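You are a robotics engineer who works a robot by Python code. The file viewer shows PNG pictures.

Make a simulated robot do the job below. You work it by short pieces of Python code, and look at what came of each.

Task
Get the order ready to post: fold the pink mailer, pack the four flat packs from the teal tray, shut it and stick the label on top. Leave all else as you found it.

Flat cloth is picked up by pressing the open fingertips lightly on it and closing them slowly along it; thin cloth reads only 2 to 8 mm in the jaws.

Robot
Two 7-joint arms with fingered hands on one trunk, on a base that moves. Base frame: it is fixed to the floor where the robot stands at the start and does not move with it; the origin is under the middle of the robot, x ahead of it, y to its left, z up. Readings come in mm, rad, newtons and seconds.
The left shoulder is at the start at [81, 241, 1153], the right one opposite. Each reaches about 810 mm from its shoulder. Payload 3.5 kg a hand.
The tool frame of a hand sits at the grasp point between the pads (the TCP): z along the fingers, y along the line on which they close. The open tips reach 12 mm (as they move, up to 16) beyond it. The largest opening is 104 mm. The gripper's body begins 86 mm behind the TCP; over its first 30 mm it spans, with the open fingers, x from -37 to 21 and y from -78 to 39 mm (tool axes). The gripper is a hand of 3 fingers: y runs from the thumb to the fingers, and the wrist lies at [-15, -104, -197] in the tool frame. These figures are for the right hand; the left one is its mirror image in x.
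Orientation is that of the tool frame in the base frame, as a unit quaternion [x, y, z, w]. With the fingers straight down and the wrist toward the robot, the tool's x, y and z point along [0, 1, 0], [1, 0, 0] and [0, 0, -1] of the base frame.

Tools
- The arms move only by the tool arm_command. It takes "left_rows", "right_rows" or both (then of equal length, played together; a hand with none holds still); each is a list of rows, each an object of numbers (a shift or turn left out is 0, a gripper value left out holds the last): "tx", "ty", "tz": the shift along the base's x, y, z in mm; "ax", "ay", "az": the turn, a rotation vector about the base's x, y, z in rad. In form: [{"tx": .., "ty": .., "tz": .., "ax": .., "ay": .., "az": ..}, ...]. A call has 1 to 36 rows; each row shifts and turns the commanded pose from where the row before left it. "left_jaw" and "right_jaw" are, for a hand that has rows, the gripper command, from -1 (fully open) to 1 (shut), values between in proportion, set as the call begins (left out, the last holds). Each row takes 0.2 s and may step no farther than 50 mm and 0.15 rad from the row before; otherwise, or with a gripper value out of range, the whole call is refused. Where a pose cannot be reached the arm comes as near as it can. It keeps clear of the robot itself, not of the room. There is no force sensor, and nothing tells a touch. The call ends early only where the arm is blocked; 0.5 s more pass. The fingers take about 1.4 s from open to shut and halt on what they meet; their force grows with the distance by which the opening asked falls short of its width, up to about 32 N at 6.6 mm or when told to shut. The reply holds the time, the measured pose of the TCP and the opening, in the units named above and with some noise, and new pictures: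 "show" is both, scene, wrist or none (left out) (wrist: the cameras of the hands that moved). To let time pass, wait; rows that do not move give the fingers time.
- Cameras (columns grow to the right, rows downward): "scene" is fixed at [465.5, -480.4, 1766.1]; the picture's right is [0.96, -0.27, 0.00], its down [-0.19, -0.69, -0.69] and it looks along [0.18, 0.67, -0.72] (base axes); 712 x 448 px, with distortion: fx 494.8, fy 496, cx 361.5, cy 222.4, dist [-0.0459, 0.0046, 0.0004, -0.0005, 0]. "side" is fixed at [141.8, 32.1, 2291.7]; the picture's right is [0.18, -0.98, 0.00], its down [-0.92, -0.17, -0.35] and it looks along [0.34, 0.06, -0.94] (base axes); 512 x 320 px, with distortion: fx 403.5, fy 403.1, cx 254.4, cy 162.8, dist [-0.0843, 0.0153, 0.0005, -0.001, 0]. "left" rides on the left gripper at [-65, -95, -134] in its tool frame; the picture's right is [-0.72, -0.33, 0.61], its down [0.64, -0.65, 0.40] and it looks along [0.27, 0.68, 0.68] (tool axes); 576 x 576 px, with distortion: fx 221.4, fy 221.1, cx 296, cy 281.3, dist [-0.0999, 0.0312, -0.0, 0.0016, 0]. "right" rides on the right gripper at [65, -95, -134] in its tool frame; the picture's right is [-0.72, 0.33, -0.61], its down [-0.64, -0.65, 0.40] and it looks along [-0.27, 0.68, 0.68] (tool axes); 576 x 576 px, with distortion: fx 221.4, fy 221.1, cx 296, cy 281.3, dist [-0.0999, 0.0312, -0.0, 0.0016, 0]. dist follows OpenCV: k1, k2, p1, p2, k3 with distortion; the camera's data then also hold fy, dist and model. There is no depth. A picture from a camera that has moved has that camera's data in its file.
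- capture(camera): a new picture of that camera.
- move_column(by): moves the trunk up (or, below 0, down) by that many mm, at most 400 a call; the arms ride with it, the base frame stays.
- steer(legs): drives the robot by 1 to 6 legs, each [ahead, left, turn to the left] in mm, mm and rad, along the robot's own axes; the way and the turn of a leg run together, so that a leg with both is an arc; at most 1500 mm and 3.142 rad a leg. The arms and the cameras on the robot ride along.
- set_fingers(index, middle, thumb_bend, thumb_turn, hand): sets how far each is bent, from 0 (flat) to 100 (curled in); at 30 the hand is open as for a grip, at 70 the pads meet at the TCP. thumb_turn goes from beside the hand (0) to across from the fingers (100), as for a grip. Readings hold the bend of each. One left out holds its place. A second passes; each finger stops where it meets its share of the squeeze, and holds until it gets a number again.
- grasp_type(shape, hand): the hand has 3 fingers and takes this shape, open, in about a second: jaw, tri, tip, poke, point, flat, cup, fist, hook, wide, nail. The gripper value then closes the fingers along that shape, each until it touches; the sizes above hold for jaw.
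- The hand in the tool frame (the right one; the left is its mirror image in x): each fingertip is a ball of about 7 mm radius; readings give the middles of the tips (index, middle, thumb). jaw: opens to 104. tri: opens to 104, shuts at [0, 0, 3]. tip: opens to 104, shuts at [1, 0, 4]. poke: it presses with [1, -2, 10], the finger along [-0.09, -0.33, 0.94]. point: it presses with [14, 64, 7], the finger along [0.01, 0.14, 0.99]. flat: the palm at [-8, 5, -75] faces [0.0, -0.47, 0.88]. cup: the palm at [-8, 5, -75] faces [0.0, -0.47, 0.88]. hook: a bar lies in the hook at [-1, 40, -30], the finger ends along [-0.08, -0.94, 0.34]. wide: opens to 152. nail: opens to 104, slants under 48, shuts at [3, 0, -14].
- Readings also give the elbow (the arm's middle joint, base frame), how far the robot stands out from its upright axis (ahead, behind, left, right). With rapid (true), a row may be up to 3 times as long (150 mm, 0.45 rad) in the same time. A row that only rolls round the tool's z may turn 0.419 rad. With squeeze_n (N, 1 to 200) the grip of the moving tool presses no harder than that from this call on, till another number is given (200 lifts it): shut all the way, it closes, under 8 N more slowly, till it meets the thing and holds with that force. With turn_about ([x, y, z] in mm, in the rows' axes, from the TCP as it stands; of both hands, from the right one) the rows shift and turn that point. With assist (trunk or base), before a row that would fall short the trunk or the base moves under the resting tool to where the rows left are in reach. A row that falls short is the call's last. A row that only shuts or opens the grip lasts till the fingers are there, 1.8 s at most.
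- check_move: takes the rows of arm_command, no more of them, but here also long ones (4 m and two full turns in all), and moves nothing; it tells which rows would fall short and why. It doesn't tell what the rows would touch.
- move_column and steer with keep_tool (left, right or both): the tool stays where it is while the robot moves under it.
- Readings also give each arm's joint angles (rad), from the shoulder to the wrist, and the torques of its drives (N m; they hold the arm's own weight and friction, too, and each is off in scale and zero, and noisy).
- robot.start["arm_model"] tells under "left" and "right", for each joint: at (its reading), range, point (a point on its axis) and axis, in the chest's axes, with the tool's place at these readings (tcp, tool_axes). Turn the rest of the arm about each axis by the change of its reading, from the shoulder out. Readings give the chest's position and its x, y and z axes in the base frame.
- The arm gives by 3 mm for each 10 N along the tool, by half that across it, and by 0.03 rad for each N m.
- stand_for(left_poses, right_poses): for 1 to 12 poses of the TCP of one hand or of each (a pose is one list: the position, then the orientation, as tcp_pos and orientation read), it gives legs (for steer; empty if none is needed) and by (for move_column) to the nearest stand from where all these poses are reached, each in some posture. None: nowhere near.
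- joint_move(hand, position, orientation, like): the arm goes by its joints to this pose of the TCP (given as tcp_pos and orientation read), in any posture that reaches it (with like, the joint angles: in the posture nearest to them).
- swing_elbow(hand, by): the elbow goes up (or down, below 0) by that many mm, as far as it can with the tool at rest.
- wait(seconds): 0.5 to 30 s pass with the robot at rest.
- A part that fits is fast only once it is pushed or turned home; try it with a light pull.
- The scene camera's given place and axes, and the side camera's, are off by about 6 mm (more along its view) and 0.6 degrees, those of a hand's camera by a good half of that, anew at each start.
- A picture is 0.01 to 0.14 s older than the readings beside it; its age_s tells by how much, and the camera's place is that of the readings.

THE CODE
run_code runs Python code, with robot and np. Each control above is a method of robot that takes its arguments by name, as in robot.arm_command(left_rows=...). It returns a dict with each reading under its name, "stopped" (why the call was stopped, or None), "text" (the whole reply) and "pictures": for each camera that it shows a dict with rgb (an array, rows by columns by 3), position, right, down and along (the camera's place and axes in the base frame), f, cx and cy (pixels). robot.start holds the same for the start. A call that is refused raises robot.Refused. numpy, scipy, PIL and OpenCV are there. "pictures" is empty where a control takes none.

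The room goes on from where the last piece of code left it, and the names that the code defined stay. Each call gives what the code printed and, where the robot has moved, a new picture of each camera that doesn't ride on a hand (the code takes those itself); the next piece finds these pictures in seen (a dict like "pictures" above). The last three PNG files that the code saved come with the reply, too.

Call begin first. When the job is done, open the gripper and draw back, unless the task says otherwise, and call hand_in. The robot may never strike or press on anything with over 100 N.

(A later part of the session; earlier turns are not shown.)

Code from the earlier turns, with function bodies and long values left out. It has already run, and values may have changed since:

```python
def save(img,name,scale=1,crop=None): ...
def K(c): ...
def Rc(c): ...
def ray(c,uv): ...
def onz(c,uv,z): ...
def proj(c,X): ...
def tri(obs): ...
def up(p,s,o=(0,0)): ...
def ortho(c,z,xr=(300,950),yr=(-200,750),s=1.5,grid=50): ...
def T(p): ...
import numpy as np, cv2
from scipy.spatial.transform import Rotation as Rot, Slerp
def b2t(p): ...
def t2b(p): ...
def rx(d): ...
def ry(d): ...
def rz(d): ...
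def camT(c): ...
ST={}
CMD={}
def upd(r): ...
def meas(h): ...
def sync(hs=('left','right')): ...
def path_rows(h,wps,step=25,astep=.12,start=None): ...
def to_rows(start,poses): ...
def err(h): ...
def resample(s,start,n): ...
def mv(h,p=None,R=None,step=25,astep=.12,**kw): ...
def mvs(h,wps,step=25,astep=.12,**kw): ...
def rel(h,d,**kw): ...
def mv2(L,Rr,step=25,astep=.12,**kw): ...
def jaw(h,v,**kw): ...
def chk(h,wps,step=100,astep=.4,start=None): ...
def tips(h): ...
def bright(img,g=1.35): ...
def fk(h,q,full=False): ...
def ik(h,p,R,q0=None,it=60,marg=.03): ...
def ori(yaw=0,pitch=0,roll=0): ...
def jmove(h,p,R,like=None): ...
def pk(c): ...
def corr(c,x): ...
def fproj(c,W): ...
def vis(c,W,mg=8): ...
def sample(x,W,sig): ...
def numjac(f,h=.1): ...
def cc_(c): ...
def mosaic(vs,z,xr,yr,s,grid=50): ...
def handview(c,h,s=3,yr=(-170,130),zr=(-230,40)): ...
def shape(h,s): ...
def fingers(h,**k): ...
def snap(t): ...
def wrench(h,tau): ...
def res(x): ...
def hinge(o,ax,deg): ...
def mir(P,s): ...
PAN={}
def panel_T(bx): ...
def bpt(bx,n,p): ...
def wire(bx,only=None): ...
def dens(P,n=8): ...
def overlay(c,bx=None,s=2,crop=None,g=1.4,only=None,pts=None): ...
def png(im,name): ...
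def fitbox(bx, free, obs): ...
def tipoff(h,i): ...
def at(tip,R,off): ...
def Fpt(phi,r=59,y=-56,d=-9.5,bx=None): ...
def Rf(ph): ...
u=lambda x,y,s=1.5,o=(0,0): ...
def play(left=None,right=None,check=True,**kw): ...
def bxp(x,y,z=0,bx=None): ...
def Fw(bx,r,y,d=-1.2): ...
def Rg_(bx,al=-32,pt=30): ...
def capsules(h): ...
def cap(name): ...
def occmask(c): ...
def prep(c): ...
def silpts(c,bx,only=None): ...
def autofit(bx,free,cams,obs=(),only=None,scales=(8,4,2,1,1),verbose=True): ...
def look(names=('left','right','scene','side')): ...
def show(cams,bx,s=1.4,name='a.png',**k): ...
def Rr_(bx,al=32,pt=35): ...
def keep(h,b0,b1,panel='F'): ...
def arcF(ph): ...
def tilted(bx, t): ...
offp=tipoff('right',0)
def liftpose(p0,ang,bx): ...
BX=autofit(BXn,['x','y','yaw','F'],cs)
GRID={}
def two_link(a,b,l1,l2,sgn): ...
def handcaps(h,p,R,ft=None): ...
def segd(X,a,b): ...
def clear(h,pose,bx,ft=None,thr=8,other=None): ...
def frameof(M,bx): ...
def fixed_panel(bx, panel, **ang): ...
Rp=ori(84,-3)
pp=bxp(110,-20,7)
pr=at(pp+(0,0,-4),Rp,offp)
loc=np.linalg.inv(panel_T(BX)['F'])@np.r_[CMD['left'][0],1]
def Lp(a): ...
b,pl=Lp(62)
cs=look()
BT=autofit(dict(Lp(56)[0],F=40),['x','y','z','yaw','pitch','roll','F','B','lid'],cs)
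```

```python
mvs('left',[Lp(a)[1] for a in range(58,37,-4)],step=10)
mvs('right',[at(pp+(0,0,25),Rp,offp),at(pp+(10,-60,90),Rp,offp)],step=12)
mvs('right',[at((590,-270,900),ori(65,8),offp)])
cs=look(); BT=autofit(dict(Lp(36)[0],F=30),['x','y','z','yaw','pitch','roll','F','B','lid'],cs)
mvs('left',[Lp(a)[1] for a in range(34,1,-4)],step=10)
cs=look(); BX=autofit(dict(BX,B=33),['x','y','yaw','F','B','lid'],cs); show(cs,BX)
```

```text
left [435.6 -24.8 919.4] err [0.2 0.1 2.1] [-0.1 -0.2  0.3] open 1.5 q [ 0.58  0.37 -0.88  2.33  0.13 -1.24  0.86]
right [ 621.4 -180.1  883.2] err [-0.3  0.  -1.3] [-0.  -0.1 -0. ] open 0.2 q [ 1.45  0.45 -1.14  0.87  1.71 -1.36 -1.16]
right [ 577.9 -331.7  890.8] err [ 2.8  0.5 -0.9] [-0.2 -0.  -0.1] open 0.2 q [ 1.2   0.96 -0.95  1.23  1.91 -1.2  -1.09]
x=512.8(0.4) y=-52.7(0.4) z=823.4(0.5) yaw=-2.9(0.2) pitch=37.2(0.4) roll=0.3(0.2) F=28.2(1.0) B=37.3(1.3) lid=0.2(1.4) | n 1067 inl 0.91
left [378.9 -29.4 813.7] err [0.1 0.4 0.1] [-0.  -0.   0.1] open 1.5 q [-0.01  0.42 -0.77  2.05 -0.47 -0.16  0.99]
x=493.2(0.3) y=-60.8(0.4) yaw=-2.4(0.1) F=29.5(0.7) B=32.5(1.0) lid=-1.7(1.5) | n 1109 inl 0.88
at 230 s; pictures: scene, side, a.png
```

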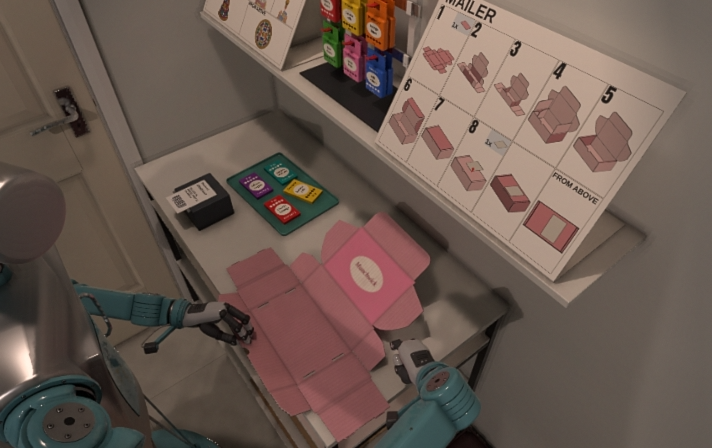

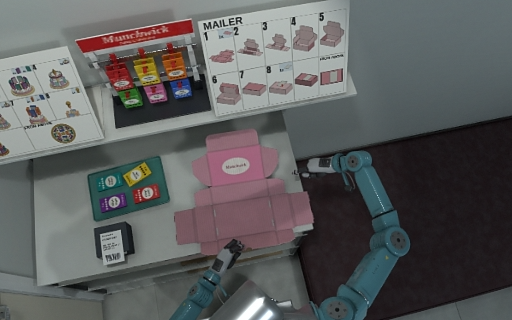

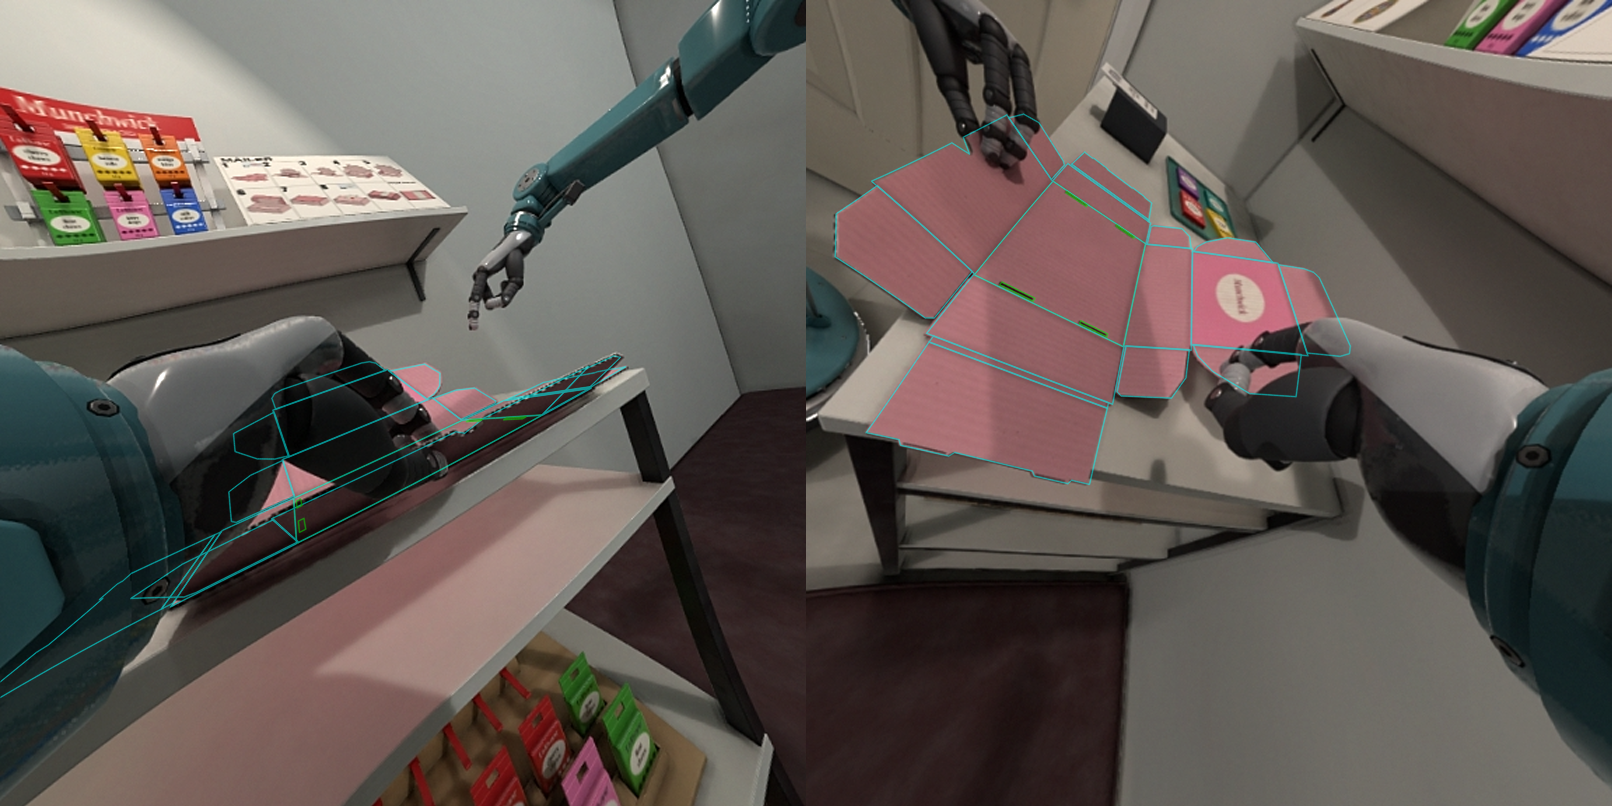

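```python
jaw('left',.3,squeeze_n=200)
mvs('left',[(CMD['left'][0]+(-22,8,18),None),(CMD['left'][0]+(-10,40,70),None)],step=12)
cs=look(); BX=autofit(BX,['x','y','yaw','F','B','lid'],cs)
FT_OPEN={'left':np.array([[-5.7,57,2.6],[11.5,58.5,3.3],[0,-59.3,1.5]]),'right':np.array([[6.4,58.6,3.3],[-11.4,58.7,4.2],[-.3,-58.6,2.4]])}
def holdpose(h,c,yaw,roll,press,ft):
    # lowest finger and thumb both on the floor, their middle at c
    best=None
    for pt in np.arange(-15,15,.1):
        R=ori(yaw,pt,roll); z=(ft@R.T)[:,2]; e=abs(min(z[0],z[1])-z[2])
        if best is None or e<best[0]: best=(e,R,int(z[1]<z[0]))
    _,R,i=best; m=(ft[i]+ft[2])/2
    return (np.array(c,float)+(0,0,7.3-press)-R@m,R)
HL=holdpose('left',bxp(-8,-10),BX['yaw']-85,30,4,FT_OPEN['left'])
def Bpose(a,R_=135,y=-146):
    b=dict(BX,B=a,lid=np.interp(a,[35,55],[0,4]),dR=np.interp(a,[35,55],[0,3]))
    return b,at(bpt(b,'dR',(69.5+R_,y,-16)),ori(np.interp(a,[35,60,100],[50,58,72]),np.interp(a,[35,60,100],[32,28,15])),offp)
for a in (32,45,60,80,100,116):
    b,pr=Bpose(a); print(a,pr[0],'R:',clear('right',pr,b,other=(*HL,FT_OPEN['left'])),'| L:',clear('left',HL,b,FT_OPEN['left'],thr=15))
r=chk('right',[Bpose(a)[1] for a in (32,45,60,80,100,116)]); r=chk('left',[(HL[0]+(0,0,80),HL[1]),HL])
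```

```text
left [378.9 -29.4 813.7] err [0.1 0.4 0.1] [-0.   0.2 -0.1] open 37.0 q [-0.01  0.42 -0.77  2.05 -0.47 -0.16  0.99]
left [369.8  11.9 883.1] err [ 1.   1.7 -0.5] [-0.   0.1  0.1] open 37.1 q [ 0.04  0.64 -0.77  2.35 -0.36 -0.36  1.05]
x=493.4(0.2) y=-60.8(0.3) yaw=-2.4(0.1) F=26.6(0.8) B=31.6(0.9) lid=0.1(1.4) | n 1223 inl 0.92
32 [ 654.8 -264.2  808.6] R: idx2/dR:-8 idxT/dR:6 | L: thT/base:-4 idxT/base:-3 idxT/TABLE:-2 midT/base:4 idx2/base:5 midT/TABLE:7 idx2/TABLE:7 thT/TABLE:8
45 [ 638.7 -265.9  839.1] R: idx2/dR:-7 idxT/dR:6 | L: thT/base:-4 idxT/base:-3 idxT/TABLE:-2 midT/base:4 idx2/base:5 midT/TABLE:7 idx2/TABLE:7 thT/TABLE:8
60 [ 613.6 -267.8  867.5] R: idx2/dR:-8 idx1/dR:0 idxT/dR:6 | L: thT/base:-4 idxT/base:-3 idxT/TABLE:-2 midT/base:4 idx2/base:5 midT/TABLE:7 idx2/TABLE:7 thT/TABLE:8
80 [ 575.9 -270.6  893.2] R: idx1/dR:-5 idx2/dR:-3 idxT/dR:5 | L: thT/base:-4 idxT/base:-3 idxT/TABLE:-2 midT/base:4 idx2/base:5 midT/TABLE:7 idx2/TABLE:7 thT/TABLE:8
100 [ 535.3 -271.9  903.1] R: idxT/dR:5 idx2/dR:7 | L: thT/base:-4 idxT/base:-3 idxT/TABLE:-2 midT/base:4 idx2/base:5 midT/TABLE:7 idx2/TABLE:7 thT/TABLE:8
116 [ 498.6 -270.3  893.9] R: idxT/dR:6 | L: thT/base:-4 idxT/base:-3 idxT/TABLE:-2 midT/base:4 idx2/base:5 midT/TABLE:7 idx2/TABLE:7 thT/TABLE:8
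right every row is in reach
right fingertips at the last pose, as now bent (base frame): [[546.0, -5.0, 909.0], [576.0, -85.0, 947.0], [545.0, -43.0, 926.0]]
left every row is in reach
left fingertips at the last pose, as now bent (base frame): [[485.0, 93.0, 785.0], [498.0, 99.0, 794.0], [469.0, 141.0, 787.0]]
at 234 s; pictures: scene, side
```

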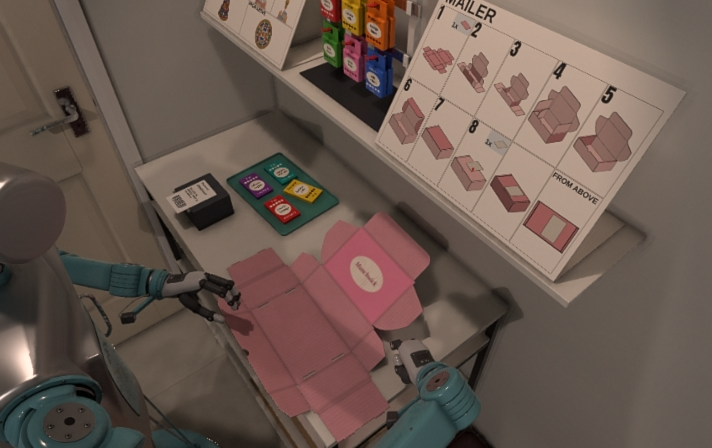

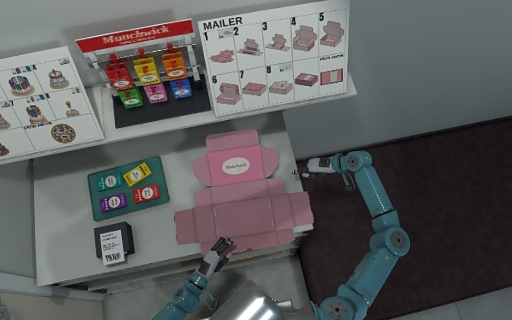

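```python
def pathchk(h,wps,bx=None,ft=None,thr=3,other=True):
    s=path_rows(h,wps,12,.1); oh='left' if h=='right' else 'right'; out=[]
    for i,po in enumerate(s):
        t=clear(h,po,bx or BX,ft,thr,other=CMD[oh] if other else None)
        if t: out.append('  %d/%d %s: %s'%(i+1,len(s),po[0].round(0),t))
    return out
def go(h,wps,ft=None,thr=2,**kw):
    o=pathchk(h,wps,ft=ft,thr=thr)
    if o: raise RuntimeError('would touch:\n'+'\n'.join(o[:3]+o[3:][-3:]))
    return mvs(h,wps,**kw)
go('left',[(HL[0]+(0,0,85),HL[1]),(HL[0]+(0,0,14),HL[1])],ft=FT_OPEN['left'],jaw=-1)
mvs('left',[HL],step=4); print(tips('left'))
R0_=Bpose(32)[1][1]
go('right',[at(bpt(BX,'dR',(195,-215,-5)),R0_,offp),at(bpt(BX,'dR',(195,-195,-36)),R0_,offp),at(bpt(BX,'dR',(204,-146,-36)),R0_,offp)],step=12)
mvs('right',[Bpose(a)[1] for a in range(32,77,4)],step=8)
cs=look(); b=autofit(dict(BX,B=78,lid=4),['x','y','yaw','pitch','F','B','lid','dR'],cs); show(cs,b)
```

```text
left [485.8 -69.1 803.7] err [-0.7  2.4 -0.5] [ 0.  -0.1 -0.2] open 97.6 q [ 1.35  0.31 -1.69  1.75  0.57 -0.73  0.07]
left [485.7 -71.1 793.1] err [-0.7  0.3  2.9] [ 0.2 -0.3 -0.3] open 97.4 q [ 1.32  0.31 -1.7   1.73  0.54 -0.72  0.07]
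[[ 484.  -130.2  789.4]
 [ 498.5 -129.6  796.7]
 [ 486.2  -11.   791. ]]
Traceback (most recent call last):
  File "code50", line 15, in <module>
    go('right',[at(bpt(BX,'dR',(195,-215,-5)),R0_,offp),at(bpt(BX,'dR',(195,-195,-36)),R0_,offp),at(bpt(BX,'dR',(204,-146,-36)),R0_,offp)],step=12)
    ~~^^^^^^^^^^^^^^^^^^^^^^^^^^^^^^^^^^^^^^^^^^^^^^^^^^^^^^^^^^^^^^^^^^^^^^^^^^^^^^^^^^^^^^^^^^^^^^^^^^^^^^^^^^^^^^^^^^^^^^^^^^^^^^^^^^^^^^^^^^^^^
  File "code50", line 10, in go
    if o: raise RuntimeError('would touch:\n'+'\n'.join(o[:3]+o[3:][-3:]))
          ^^^^^^^^^^^^^^^^^^^^^^^^^^^^^^^^^^^^^^^^^^^^^^^^^^^^^^^^^^^^^^^^
RuntimeError: would touch:
  17/18 [ 663. -274.  790.]: idx2/dR:-0
  18/18 [ 665. -265.  791.]: idx2/dR:-8 idx1/dR:-5
at 240 s; pictures: scene, side
```

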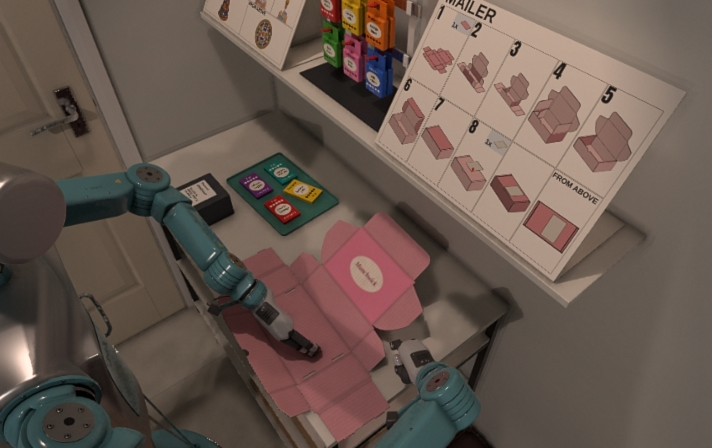

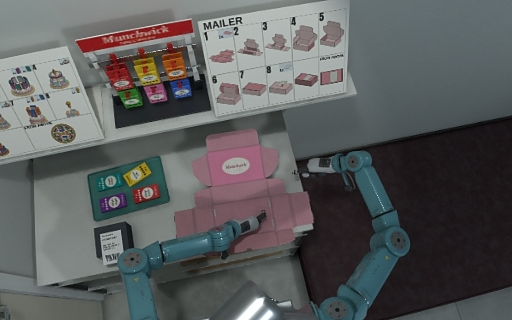

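```python
def mind(h,pose,bx,panels,ft=None,parts=None):
    Tm=panel_T(bx); X=np.concatenate([GRID[n]@Tm[n][:3,:3].T+Tm[n][:3,3] for n in panels])
    return min(segd(X,a,b).min()-r-1 for nm,a,b,r in handcaps(h,*pose,ft) if parts is None or nm in parts)
def touch(h,pose,bx,panels,dirv,ft=None,back=70,gap=0):
    # slide the pose along dirv, from 'back' mm away, until it first touches
    dirv=np.array(dirv,float); s=-back
    while s<40:
        d=mind(h,(pose[0]+dirv*s,pose[1]),bx,panels,ft)-gap
        if d<.2: break
        s+=d
    return (pose[0]+dirv*s,pose[1]),s
def Bpose(a,R_=140,gap=0):
    b=dict(BX,B=a,lid=np.interp(a,[35,55],[0,4]),dR=np.interp(a,[35,55],[0,3]))
    y=np.interp(a,[35,70,100],[-143,-140,-125])
    po=at(bpt(b,'dR',(69.5+R_,y,-9)),ori(np.interp(a,[35,60,100],[50,62,78]),np.interp(a,[35,60,100],[42,36,20])),offp)
    po,s=touch('right',po,b,['dR','lid'],panel_T(b)['dR'][:3,2],gap=gap)
    return b,po,s
for a in (32,45,60,80,100,116):
    b,pr,s=Bpose(a); print(a,pr[0],round(s),'R:',clear('right',pr,b,other=HL))
r=chk('right',[Bpose(32,gap=4)[1]]+[Bpose(a)[1] for a in (32,45,60,80,100,116)])
```

```text
32 [ 680.4 -257.1  775.1] -39 R: idx1/dR:0 idx2/dR:2
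45 [ 667.6 -259.7  815.1] -35 R: idx1/dR:0 idx2/dR:2
60 [ 639.1 -261.6  856.1] -26 R: idx1/dR:0 idx2/dR:2
80 [ 588.1 -258.3  891.1] -12 R: idx1/dR:0 idx2/dR:2 thT/dR:3
100 [ 541.8 -249.6  902.7] -6 R: thT/dR:0 idxT/dR:4 idx2/dR:6
116 [ 499.8 -247.6  890.5] -1 R: idxT/dR:0 thT/dR:0 idx2/dR:5
right right hand would fall short: row 2, 3 (row 2: the arm is stretched; short by 21.0 mm and 0.07 rad; another posture of the arm reaches the last pose; with assist the robot looks for a place from which the rows are in reach)
right fingertips at the last pose, as now bent (base frame): [[533.0, 13.0, 911.0], [571.0, -66.0, 942.0], [536.0, -26.0, 924.0]]
at 242 s; pictures: scene, side
```

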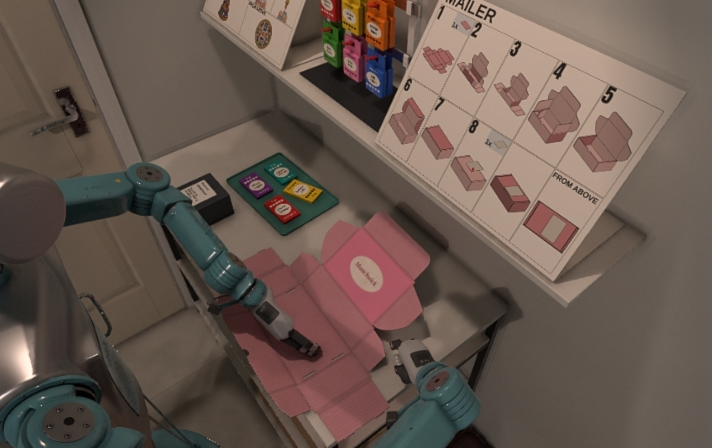

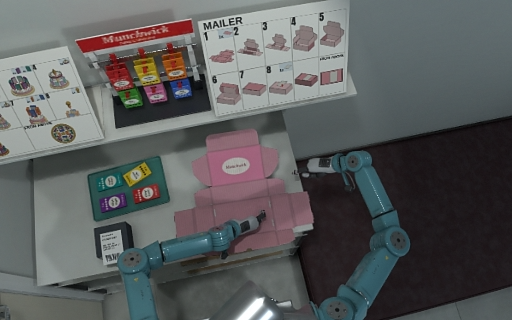

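```python
def Bpose(a,gap=0):
    b=dict(BX,B=a,lid=np.interp(a,[35,55],[0,4]),dR=np.interp(a,[35,55],[0,3]))
    y=np.interp(a,[35,70,100],[-149,-142,-127]); R_=np.interp(a,[35,70],[135,140])
    po=at(bpt(b,'dR',(69.5+R_,y,-9)),ori(np.interp(a,[35,60,100],[44,58,78]),np.interp(a,[35,60,100],[38,34,18])),offp)
    po,s=touch('right',po,b,['dR','lid'],panel_T(b)['dR'][:3,2],gap=gap)
    return b,po,s
p1=Bpose(32,gap=4)[1]; f=p1[1][:,1].copy(); f[2]=0; f/=np.linalg.norm(f)
p0=(p1[0]-f*35+(0,-15,0),p1[1])
r=chk('right',[p0,p1]+[Bpose(a)[1] for a in (32,45,60,80,100,116)])
go('right',[p0,p1],step=12)
mvs('right',[Bpose(a)[1] for a in range(32,77,4)],step=8)
cs=look(); b=autofit(dict(BX,B=76,lid=4),['x','y','yaw','pitch','F','B','lid','dR'],cs); show(cs,b)
```

```text
right every row is in reach
right fingertips at the last pose, as now bent (base frame): [[534.0, 11.0, 911.0], [572.0, -67.0, 945.0], [536.0, -27.0, 926.0]]
right [ 672.7 -262.   769.3] err [ 0.2  0.6 -1.6] [-0.1 -0.1  0.3] open 0.2 q [ 0.9   0.5  -0.58  0.65  2.26 -0.82 -1.75]
right [ 598.6 -263.4  886.5] err [ 1.  -0.8 -1.2] [ 0.1  0.  -0.2] open 0.2 q [ 1.03  0.85 -0.81  1.17  2.15 -1.06 -1.31]
x=493.0(0.4) y=-59.9(0.5) yaw=-2.5(0.1) pitch=-0.3(0.4) F=27.3(1.1) B=66.8(1.0) lid=3.6(1.1) dR=21.8(2.2) | n 864 inl 0.92
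at 255 s; pictures: scene, side, a.png
```

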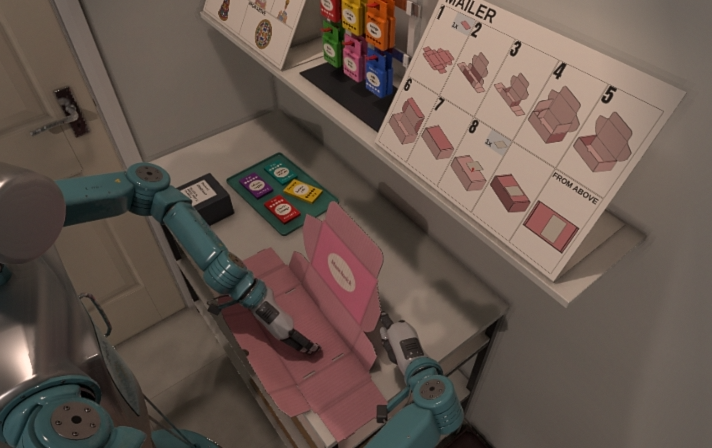

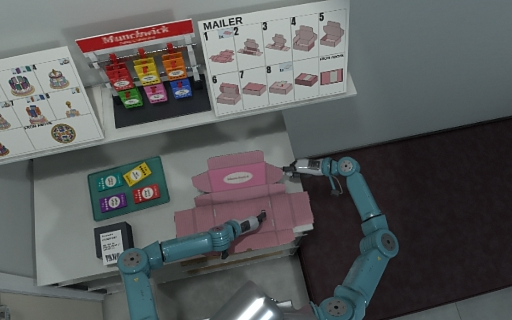

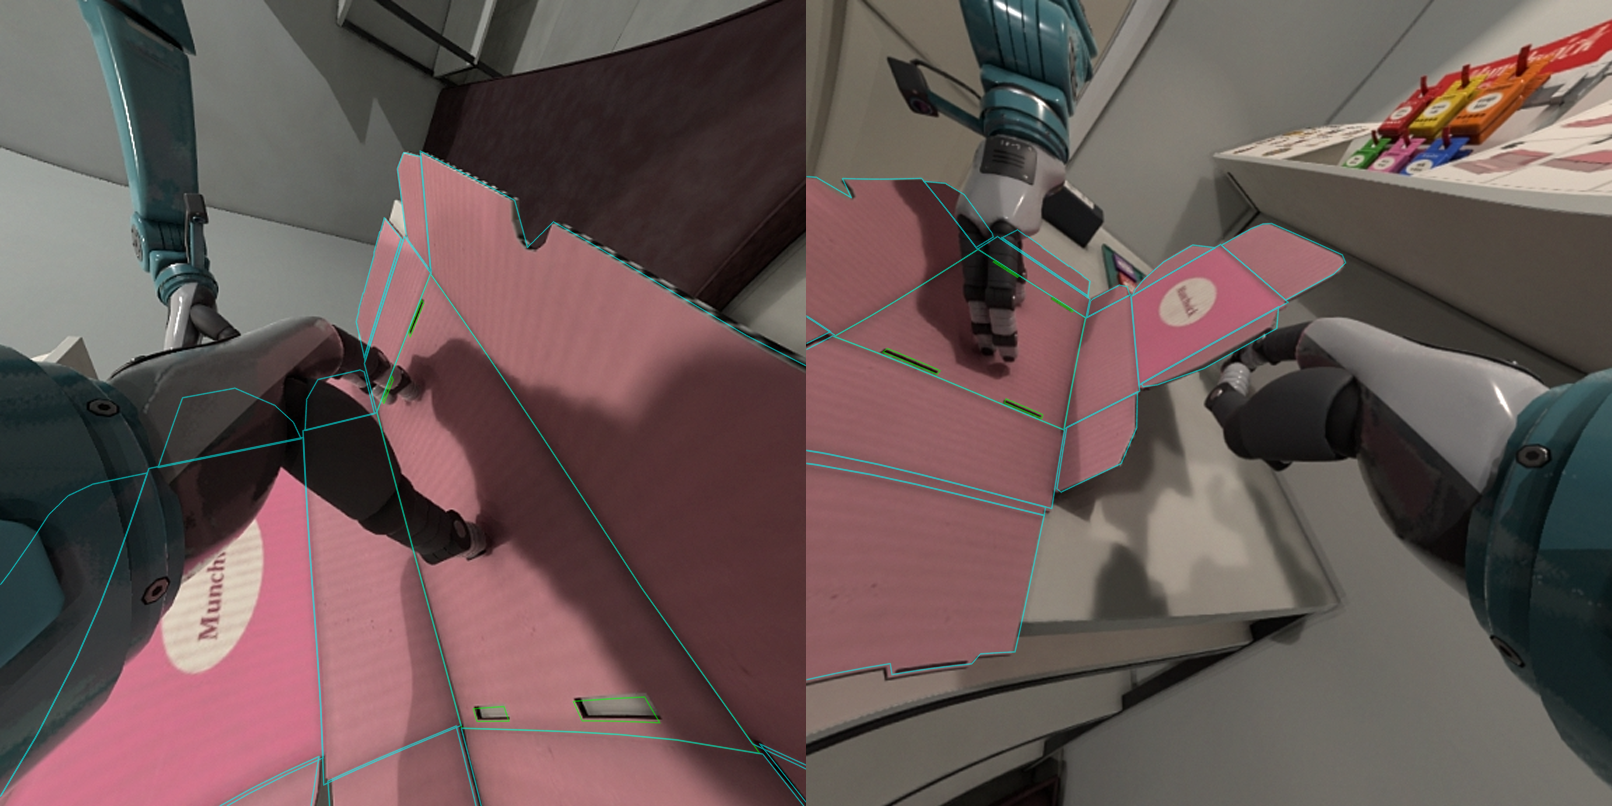

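```python
BX=dict(b,pitch=0)
def Bpose(a,y=-90,dR=10,gap=0):
    b=dict(BX,B=a,lid=4,dR=dR)
    po=at(bpt(b,'lid',(69.5+130,y,-9)),ori(np.interp(a,[60,100],[72,78]),np.interp(a,[60,100],[32,15])),offp)
    po,s=touch('right',po,b,['dR','lid'],panel_T(b)['lid'][:3,2],gap=gap)
    return b,po,s
W1=[Bpose(62,-135,14)[1],Bpose(62,-112,12)[1],Bpose(62,-90,10)[1]]
for a in (62,70,80,100,116):
    b,pr,s=Bpose(a); print(a,pr[0],round(s),'R:',clear('right',pr,b,other=HL),'|',clear('left',HL,b,thr=10))
print(CMD['right'][0],[w[0] for w in W1])
r=chk('right',W1+[Bpose(a)[1] for a in (70,80,100,116)])
```

```text
62 [ 650.6 -212.7  850.6] -34 R: palm/dR:0 idx1/dR:5 | idxT/base:-5 thT/base:-4 idxT/TABLE:-3 idx2/base:3 midT/base:3 idx2/TABLE:5 midT/TABLE:5 thT/TABLE:7
70 [ 628.7 -213.6  868.6] -26 R: palm/dR:0 idx1/dR:5 | idxT/base:-5 thT/base:-4 idxT/TABLE:-3 idx2/base:3 midT/base:3 idx2/TABLE:5 midT/TABLE:5 thT/TABLE:7
80 [ 593.8 -214.   885.5] -11 R: th1/dR:0 thT/dR:1 idx1/dR:2 palm/dR:2 idx1/lid:3 idx2/dR:4 idx2/lid:4 | idxT/base:-5 thT/base:-4 idxT/TABLE:-3 idx2/base:3 midT/base:3 idx2/TABLE:5 midT/TABLE:5 thT/TABLE:7
100 [ 542.5 -214.7  897.7] -2 R: thT/dR:0 th1/dR:1 idxT/lid:1 idx2/lid:3 idx2/dR:6 idxT/dR:7 | idxT/base:-5 thT/base:-4 idxT/TABLE:-3 idx2/base:3 midT/base:3 idx2/TABLE:5 midT/TABLE:5 thT/TABLE:7
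116 [ 506.6 -213.1  887.8] -1 R: idxT/lid:0 idx2/lid:5 thT/dR:5 th1/dR:6 idxT/dR:6 idx2/dR:7 | idxT/base:-5 thT/base:-4 idxT/TABLE:-3 idx2/base:3 midT/base:3 idx2/TABLE:5 midT/TABLE:5 thT/TABLE:7
[ 597.6 -262.6  887.7] [array([ 625.8, -256.7,  860.7]), array([ 636.4, -234.1,  856.5]), array([ 650.6, -212.7,  850.6])]
right every row is in reach
right fingertips at the last pose, as now bent (base frame): [[527.0, 49.0, 903.0], [564.0, -27.0, 941.0], [528.0, 11.0, 920.0]]
at 258 s; pictures: scene, side
```

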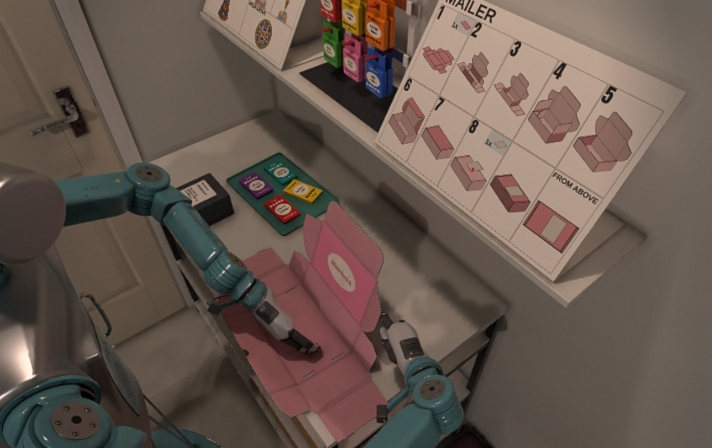

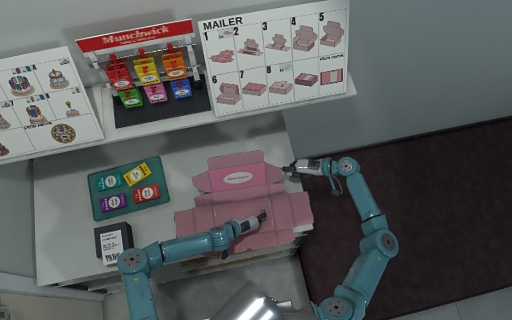

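```python
mvs('right',W1,step=10)
mvs('right',[Bpose(a)[1] for a in range(66,103,4)],step=8)
cs=look(); b=autofit(dict(BX,B=98,lid=5,dR=15),['x','y','yaw','pitch','F','B','lid','dR'],cs); show(cs,b)
```

```text
right [ 651.4 -211.4  849.5] err [ 0.9  1.3 -1.1] [ 0.2 -0.  -0.1] open 0.2 q [ 1.26  0.42 -0.8   0.4   2.13 -1.32 -1.7 ]
right [ 538.  -213.4  896. ] err [ 0.7  1.  -0.9] [ 0.   0.1 -0.4] open 95.7 q [ 1.13  0.91 -0.96  1.49  1.97 -1.11 -1.06]
x=493.0(0.3) y=-60.3(0.3) yaw=-2.5(0.1) pitch=-0.5(0.3) F=28.3(0.9) B=98.7(0.7) lid=6.7(0.9) dR=15.0(99.9) | n 1001 inl 0.87
at 269 s; pictures: scene, side, a.png
```

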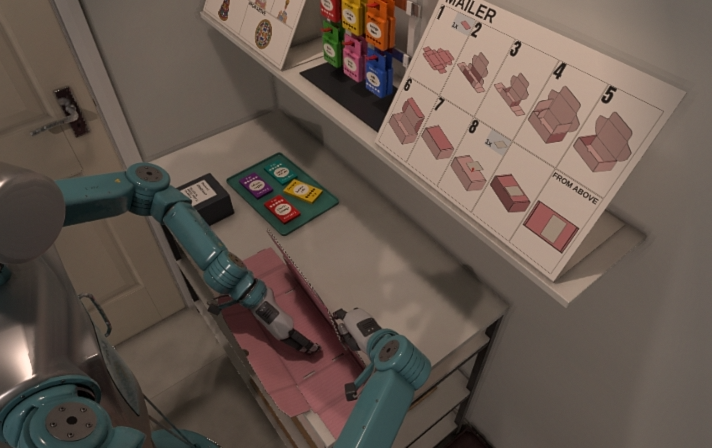

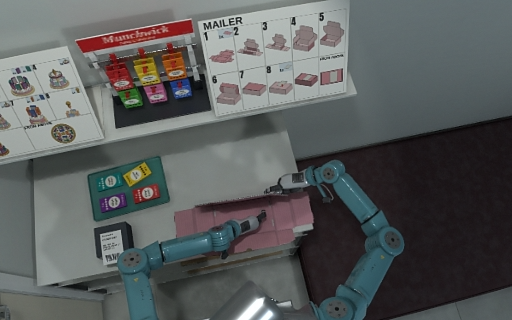

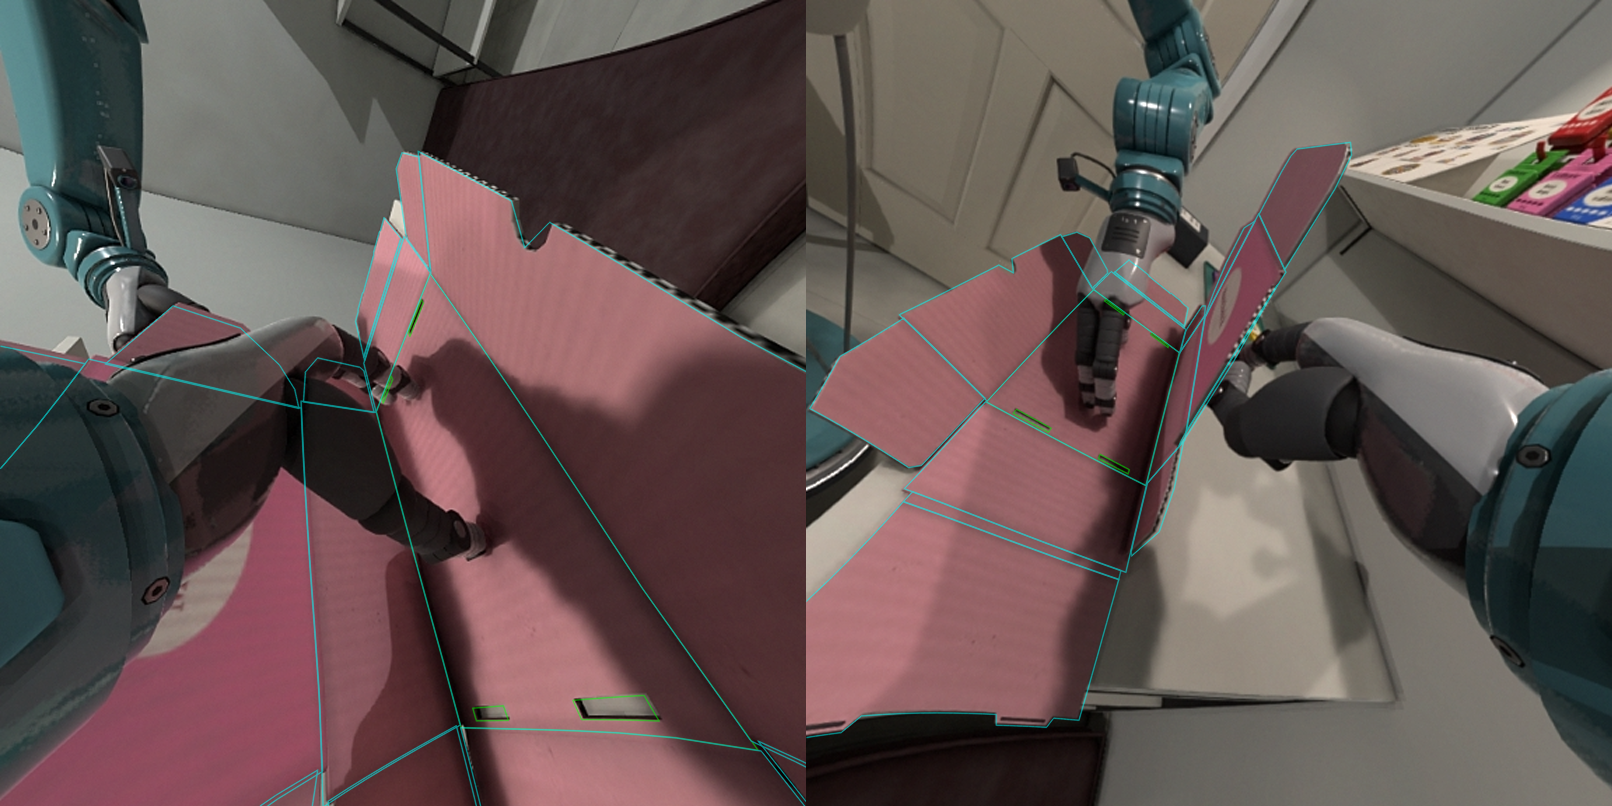

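```python
mvs('right',[Bpose(a)[1] for a in (106,110,114,118)],step=8)
upd(robot.wait(seconds=4))
cs=look(); b=autofit(dict(b,B=114),['x','y','yaw','B','lid'],cs)
mvs('right',[Bpose(a)[1] for a in (112,106,100,94,88,82)],step=10)
cs=look(); b=autofit(dict(b,B=92,lid=2,dR=3),['x','y','yaw','B','lid','dR'],cs); show(cs,b)
```

```text
right [ 504.1 -213.   886.4] err [ 1.3 -0.   0.2] [ 0.1 -0.1 -0.1] open 0.3 q [ 1.06  1.01 -0.98  1.65  1.98 -1.02 -1.04]
x=493.1(0.2) y=-60.8(0.3) yaw=-2.7(0.1) B=120.1(0.8) lid=-1.3(1.1) | n 772 inl 0.92
right [ 588.6 -213.9  887.7] err [0.2 0.2 0. ] [ 0.1 -0.2  0.1] open 95.7 q [ 1.13  0.76 -0.9   1.18  2.06 -1.14 -1.27]
x=493.1(0.3) y=-60.1(0.6) yaw=-2.5(0.1) B=91.1(0.8) lid=-0.7(1.1) dR=10.1(1.8) | n 750 inl 0.92
at 285 s; pictures: scene, side, a.png
```

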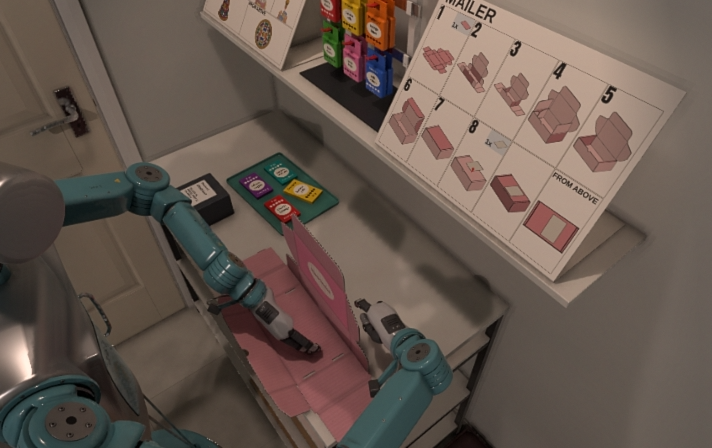

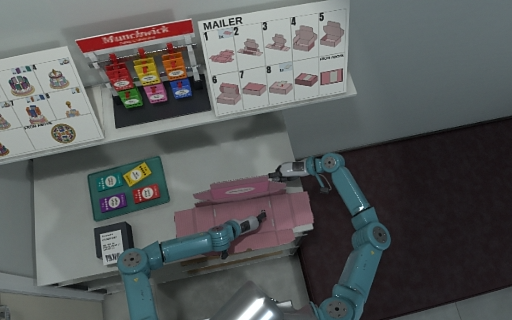

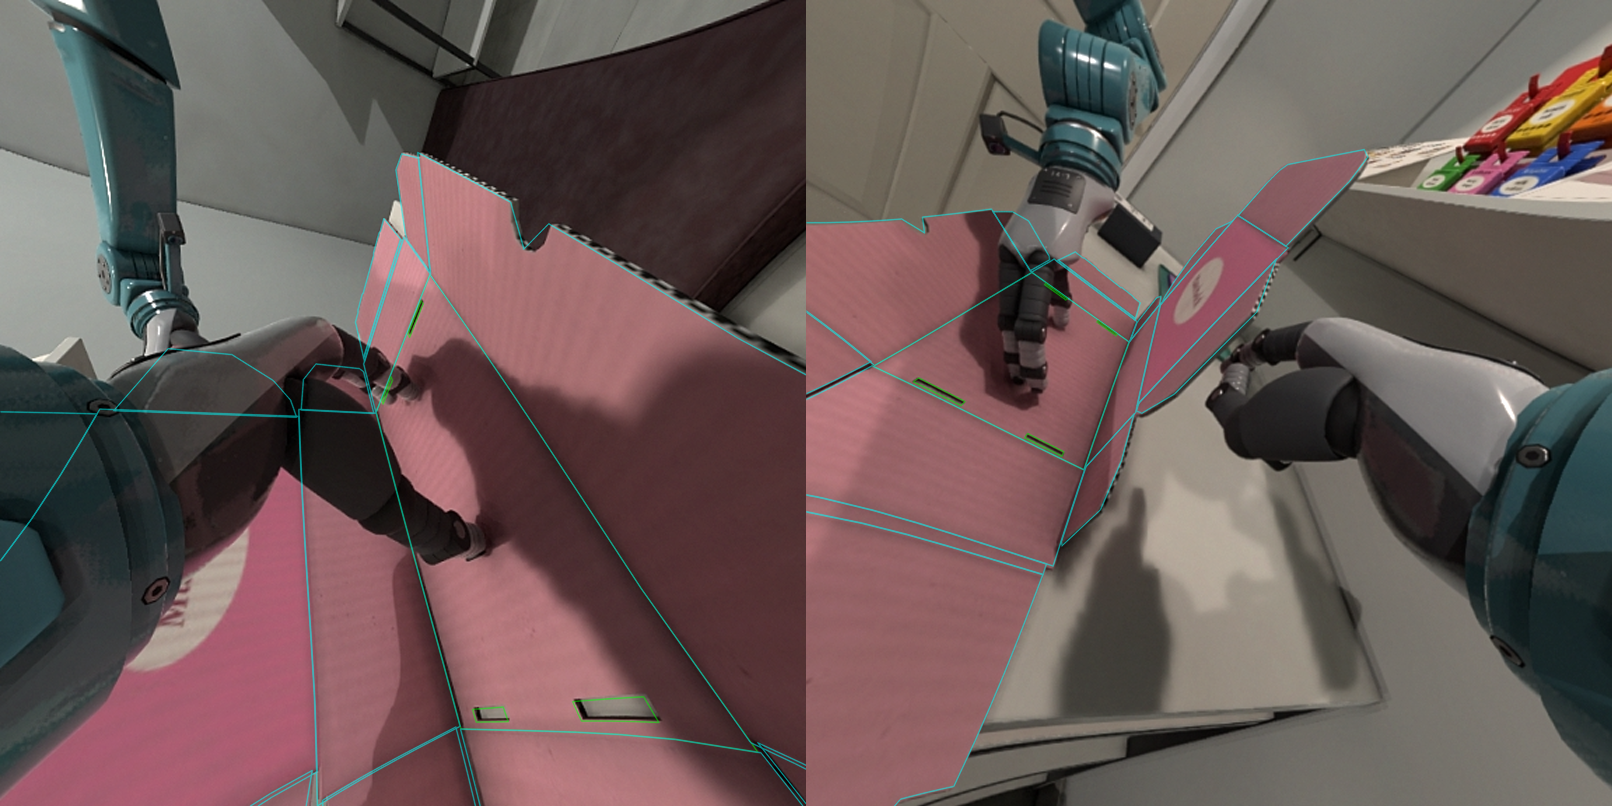

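```python
BX=dict(b,pitch=0)
def Epose(h,ear,a,yaw,pitch,r=53,z=36,gap=0,ft=None,roll=0):
    b=dict(BX); b[ear]=a; s=1 if ear[-1]=='L' else -1; sx=1 if ear[1]=='B' else -1
    off=np.array((ft if ft is not None else ST[h+'_fingertips'])[0],float)
    po=at(bpt(b,ear,(sx*(69.5+z),s*(109.5+r),-9)),ori(BX['yaw']+yaw,pitch,roll),off)
    po,sh=touch(h,po,b,[ear],panel_T(b)[ear][:3,2],ft=ft,back=30,gap=gap)
    return b,po,sh
def E1(a,gap=0): return Epose('right','eBR',a,np.interp(a,[0,60,115],[85,85,90]),np.interp(a,[0,90],[12,12]),gap=gap)
for a in (0,20,45,70,90,115):
    b,pr,s=E1(a); print(a,pr[0],round(s),'R:',clear('right',pr,b,other=HL,thr=12))
p1=E1(0,6)[1]
w=[(CMD['right'][0]+(15,-90,0),None),(p1[0]+(0,-25,30),p1[1]),p1]
r=chk('right',w+[E1(a)[1] for a in (20,45,90,115)]); print(pathchk('right',w))
```

```text
0 [ 570.  -289.5  807.1] 0 R: idx2/eBR:0 idxT/eBR:0
20 [ 551.1 -288.5  806.8] 0 R: idxT/eBR:0 idx2/eBR:1
45 [ 530.1 -278.6  806.4] 0 R: idxT/eBR:0 idx2/eBR:2
70 [ 516.3 -260.5  806.1] 0 R: idxT/eBR:0 idx2/eBR:2
90 [ 512.8 -242.4  805.9] 0 R: idxT/eBR:0 idx2/eBR:2 palm/dR:8
115 [ 517.5 -218.9  806. ] 0 R: palm/dR:-2 idxT/eBR:0 idx2/eBR:1 mid1/dR:8 idx1/eBR:12 idxT/OTHER_mid2:14 idx2/OTHER_mid2:18
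right every row is in reach
right fingertips at the last pose, as now bent (base frame): [[528.0, 45.0, 818.0], [578.0, -23.0, 860.0], [538.0, 9.0, 837.0]]
[]
at 287 s; pictures: scene, side
```

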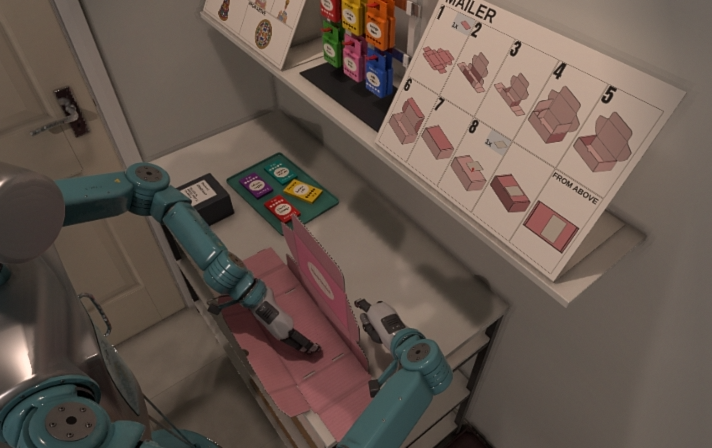

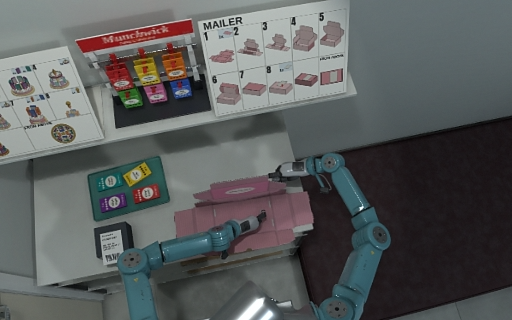

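```python
def E1(a,gap=0): return Epose('right','eBR',a,np.interp(a,[0,60,100],[85,85,68]),12,gap=gap)
print(clear('right',E1(113)[1],E1(113)[0],other=HL,thr=12))
go('right',w,step=15)
mvs('right',[E1(a)[1] for a in list(range(0,111,10))+[113]],step=7)
upd(robot.wait(seconds=2))
cs=look(); b=autofit(dict(BX,eBR=108),['x','y','yaw','B','lid'],cs); show(cs,b,name='b.png')
mvs('right',[E1(a)[1] for a in (100,85,70)],step=8)
rel('right',(-5,-40,20))
cs=look(); b=dict(b,eBR=85); show(cs,b)
```

```text
idxT/eBR:0 idx2/eBR:2 idxT/OTHER_mid2:16 idx2/OTHER_mid2:19
right [ 576.1 -289.7  807.2] err [ 0.1  0.  -0.1] [0.1 0.1 0.1] open 95.7 q [ 1.16  0.69 -0.95  0.81  1.97 -1.36 -1.58]
right [ 493.3 -219.8  805.6] err [ 0.7  0.6 -0.4] [ 0.2 -0.2  0.2] open 95.7 q [ 0.89  1.05 -1.03  1.72  1.78 -0.73 -0.88]
x=493.0(0.3) y=-59.3(0.3) yaw=-2.8(0.1) B=92.1(0.8) lid=-4.3(1.1) | n 779 inl 0.83
right [ 510.  -258.9  805.6] err [ 0.1 -0.1 -0.4] [ 0.1 -0.2  0. ] open 0.0 q [ 0.96  0.96 -0.99  1.42  2.   -1.04 -1.29]
right [ 504.6 -296.6  824.9] err [-0.2  2.1 -1.1] [ 0.1 -0.2  0. ] open 0.0 q [ 0.96  1.03 -0.94  1.4   2.06 -1.13 -1.35]
at 309 s; pictures: scene, side, b.png, a.png
```

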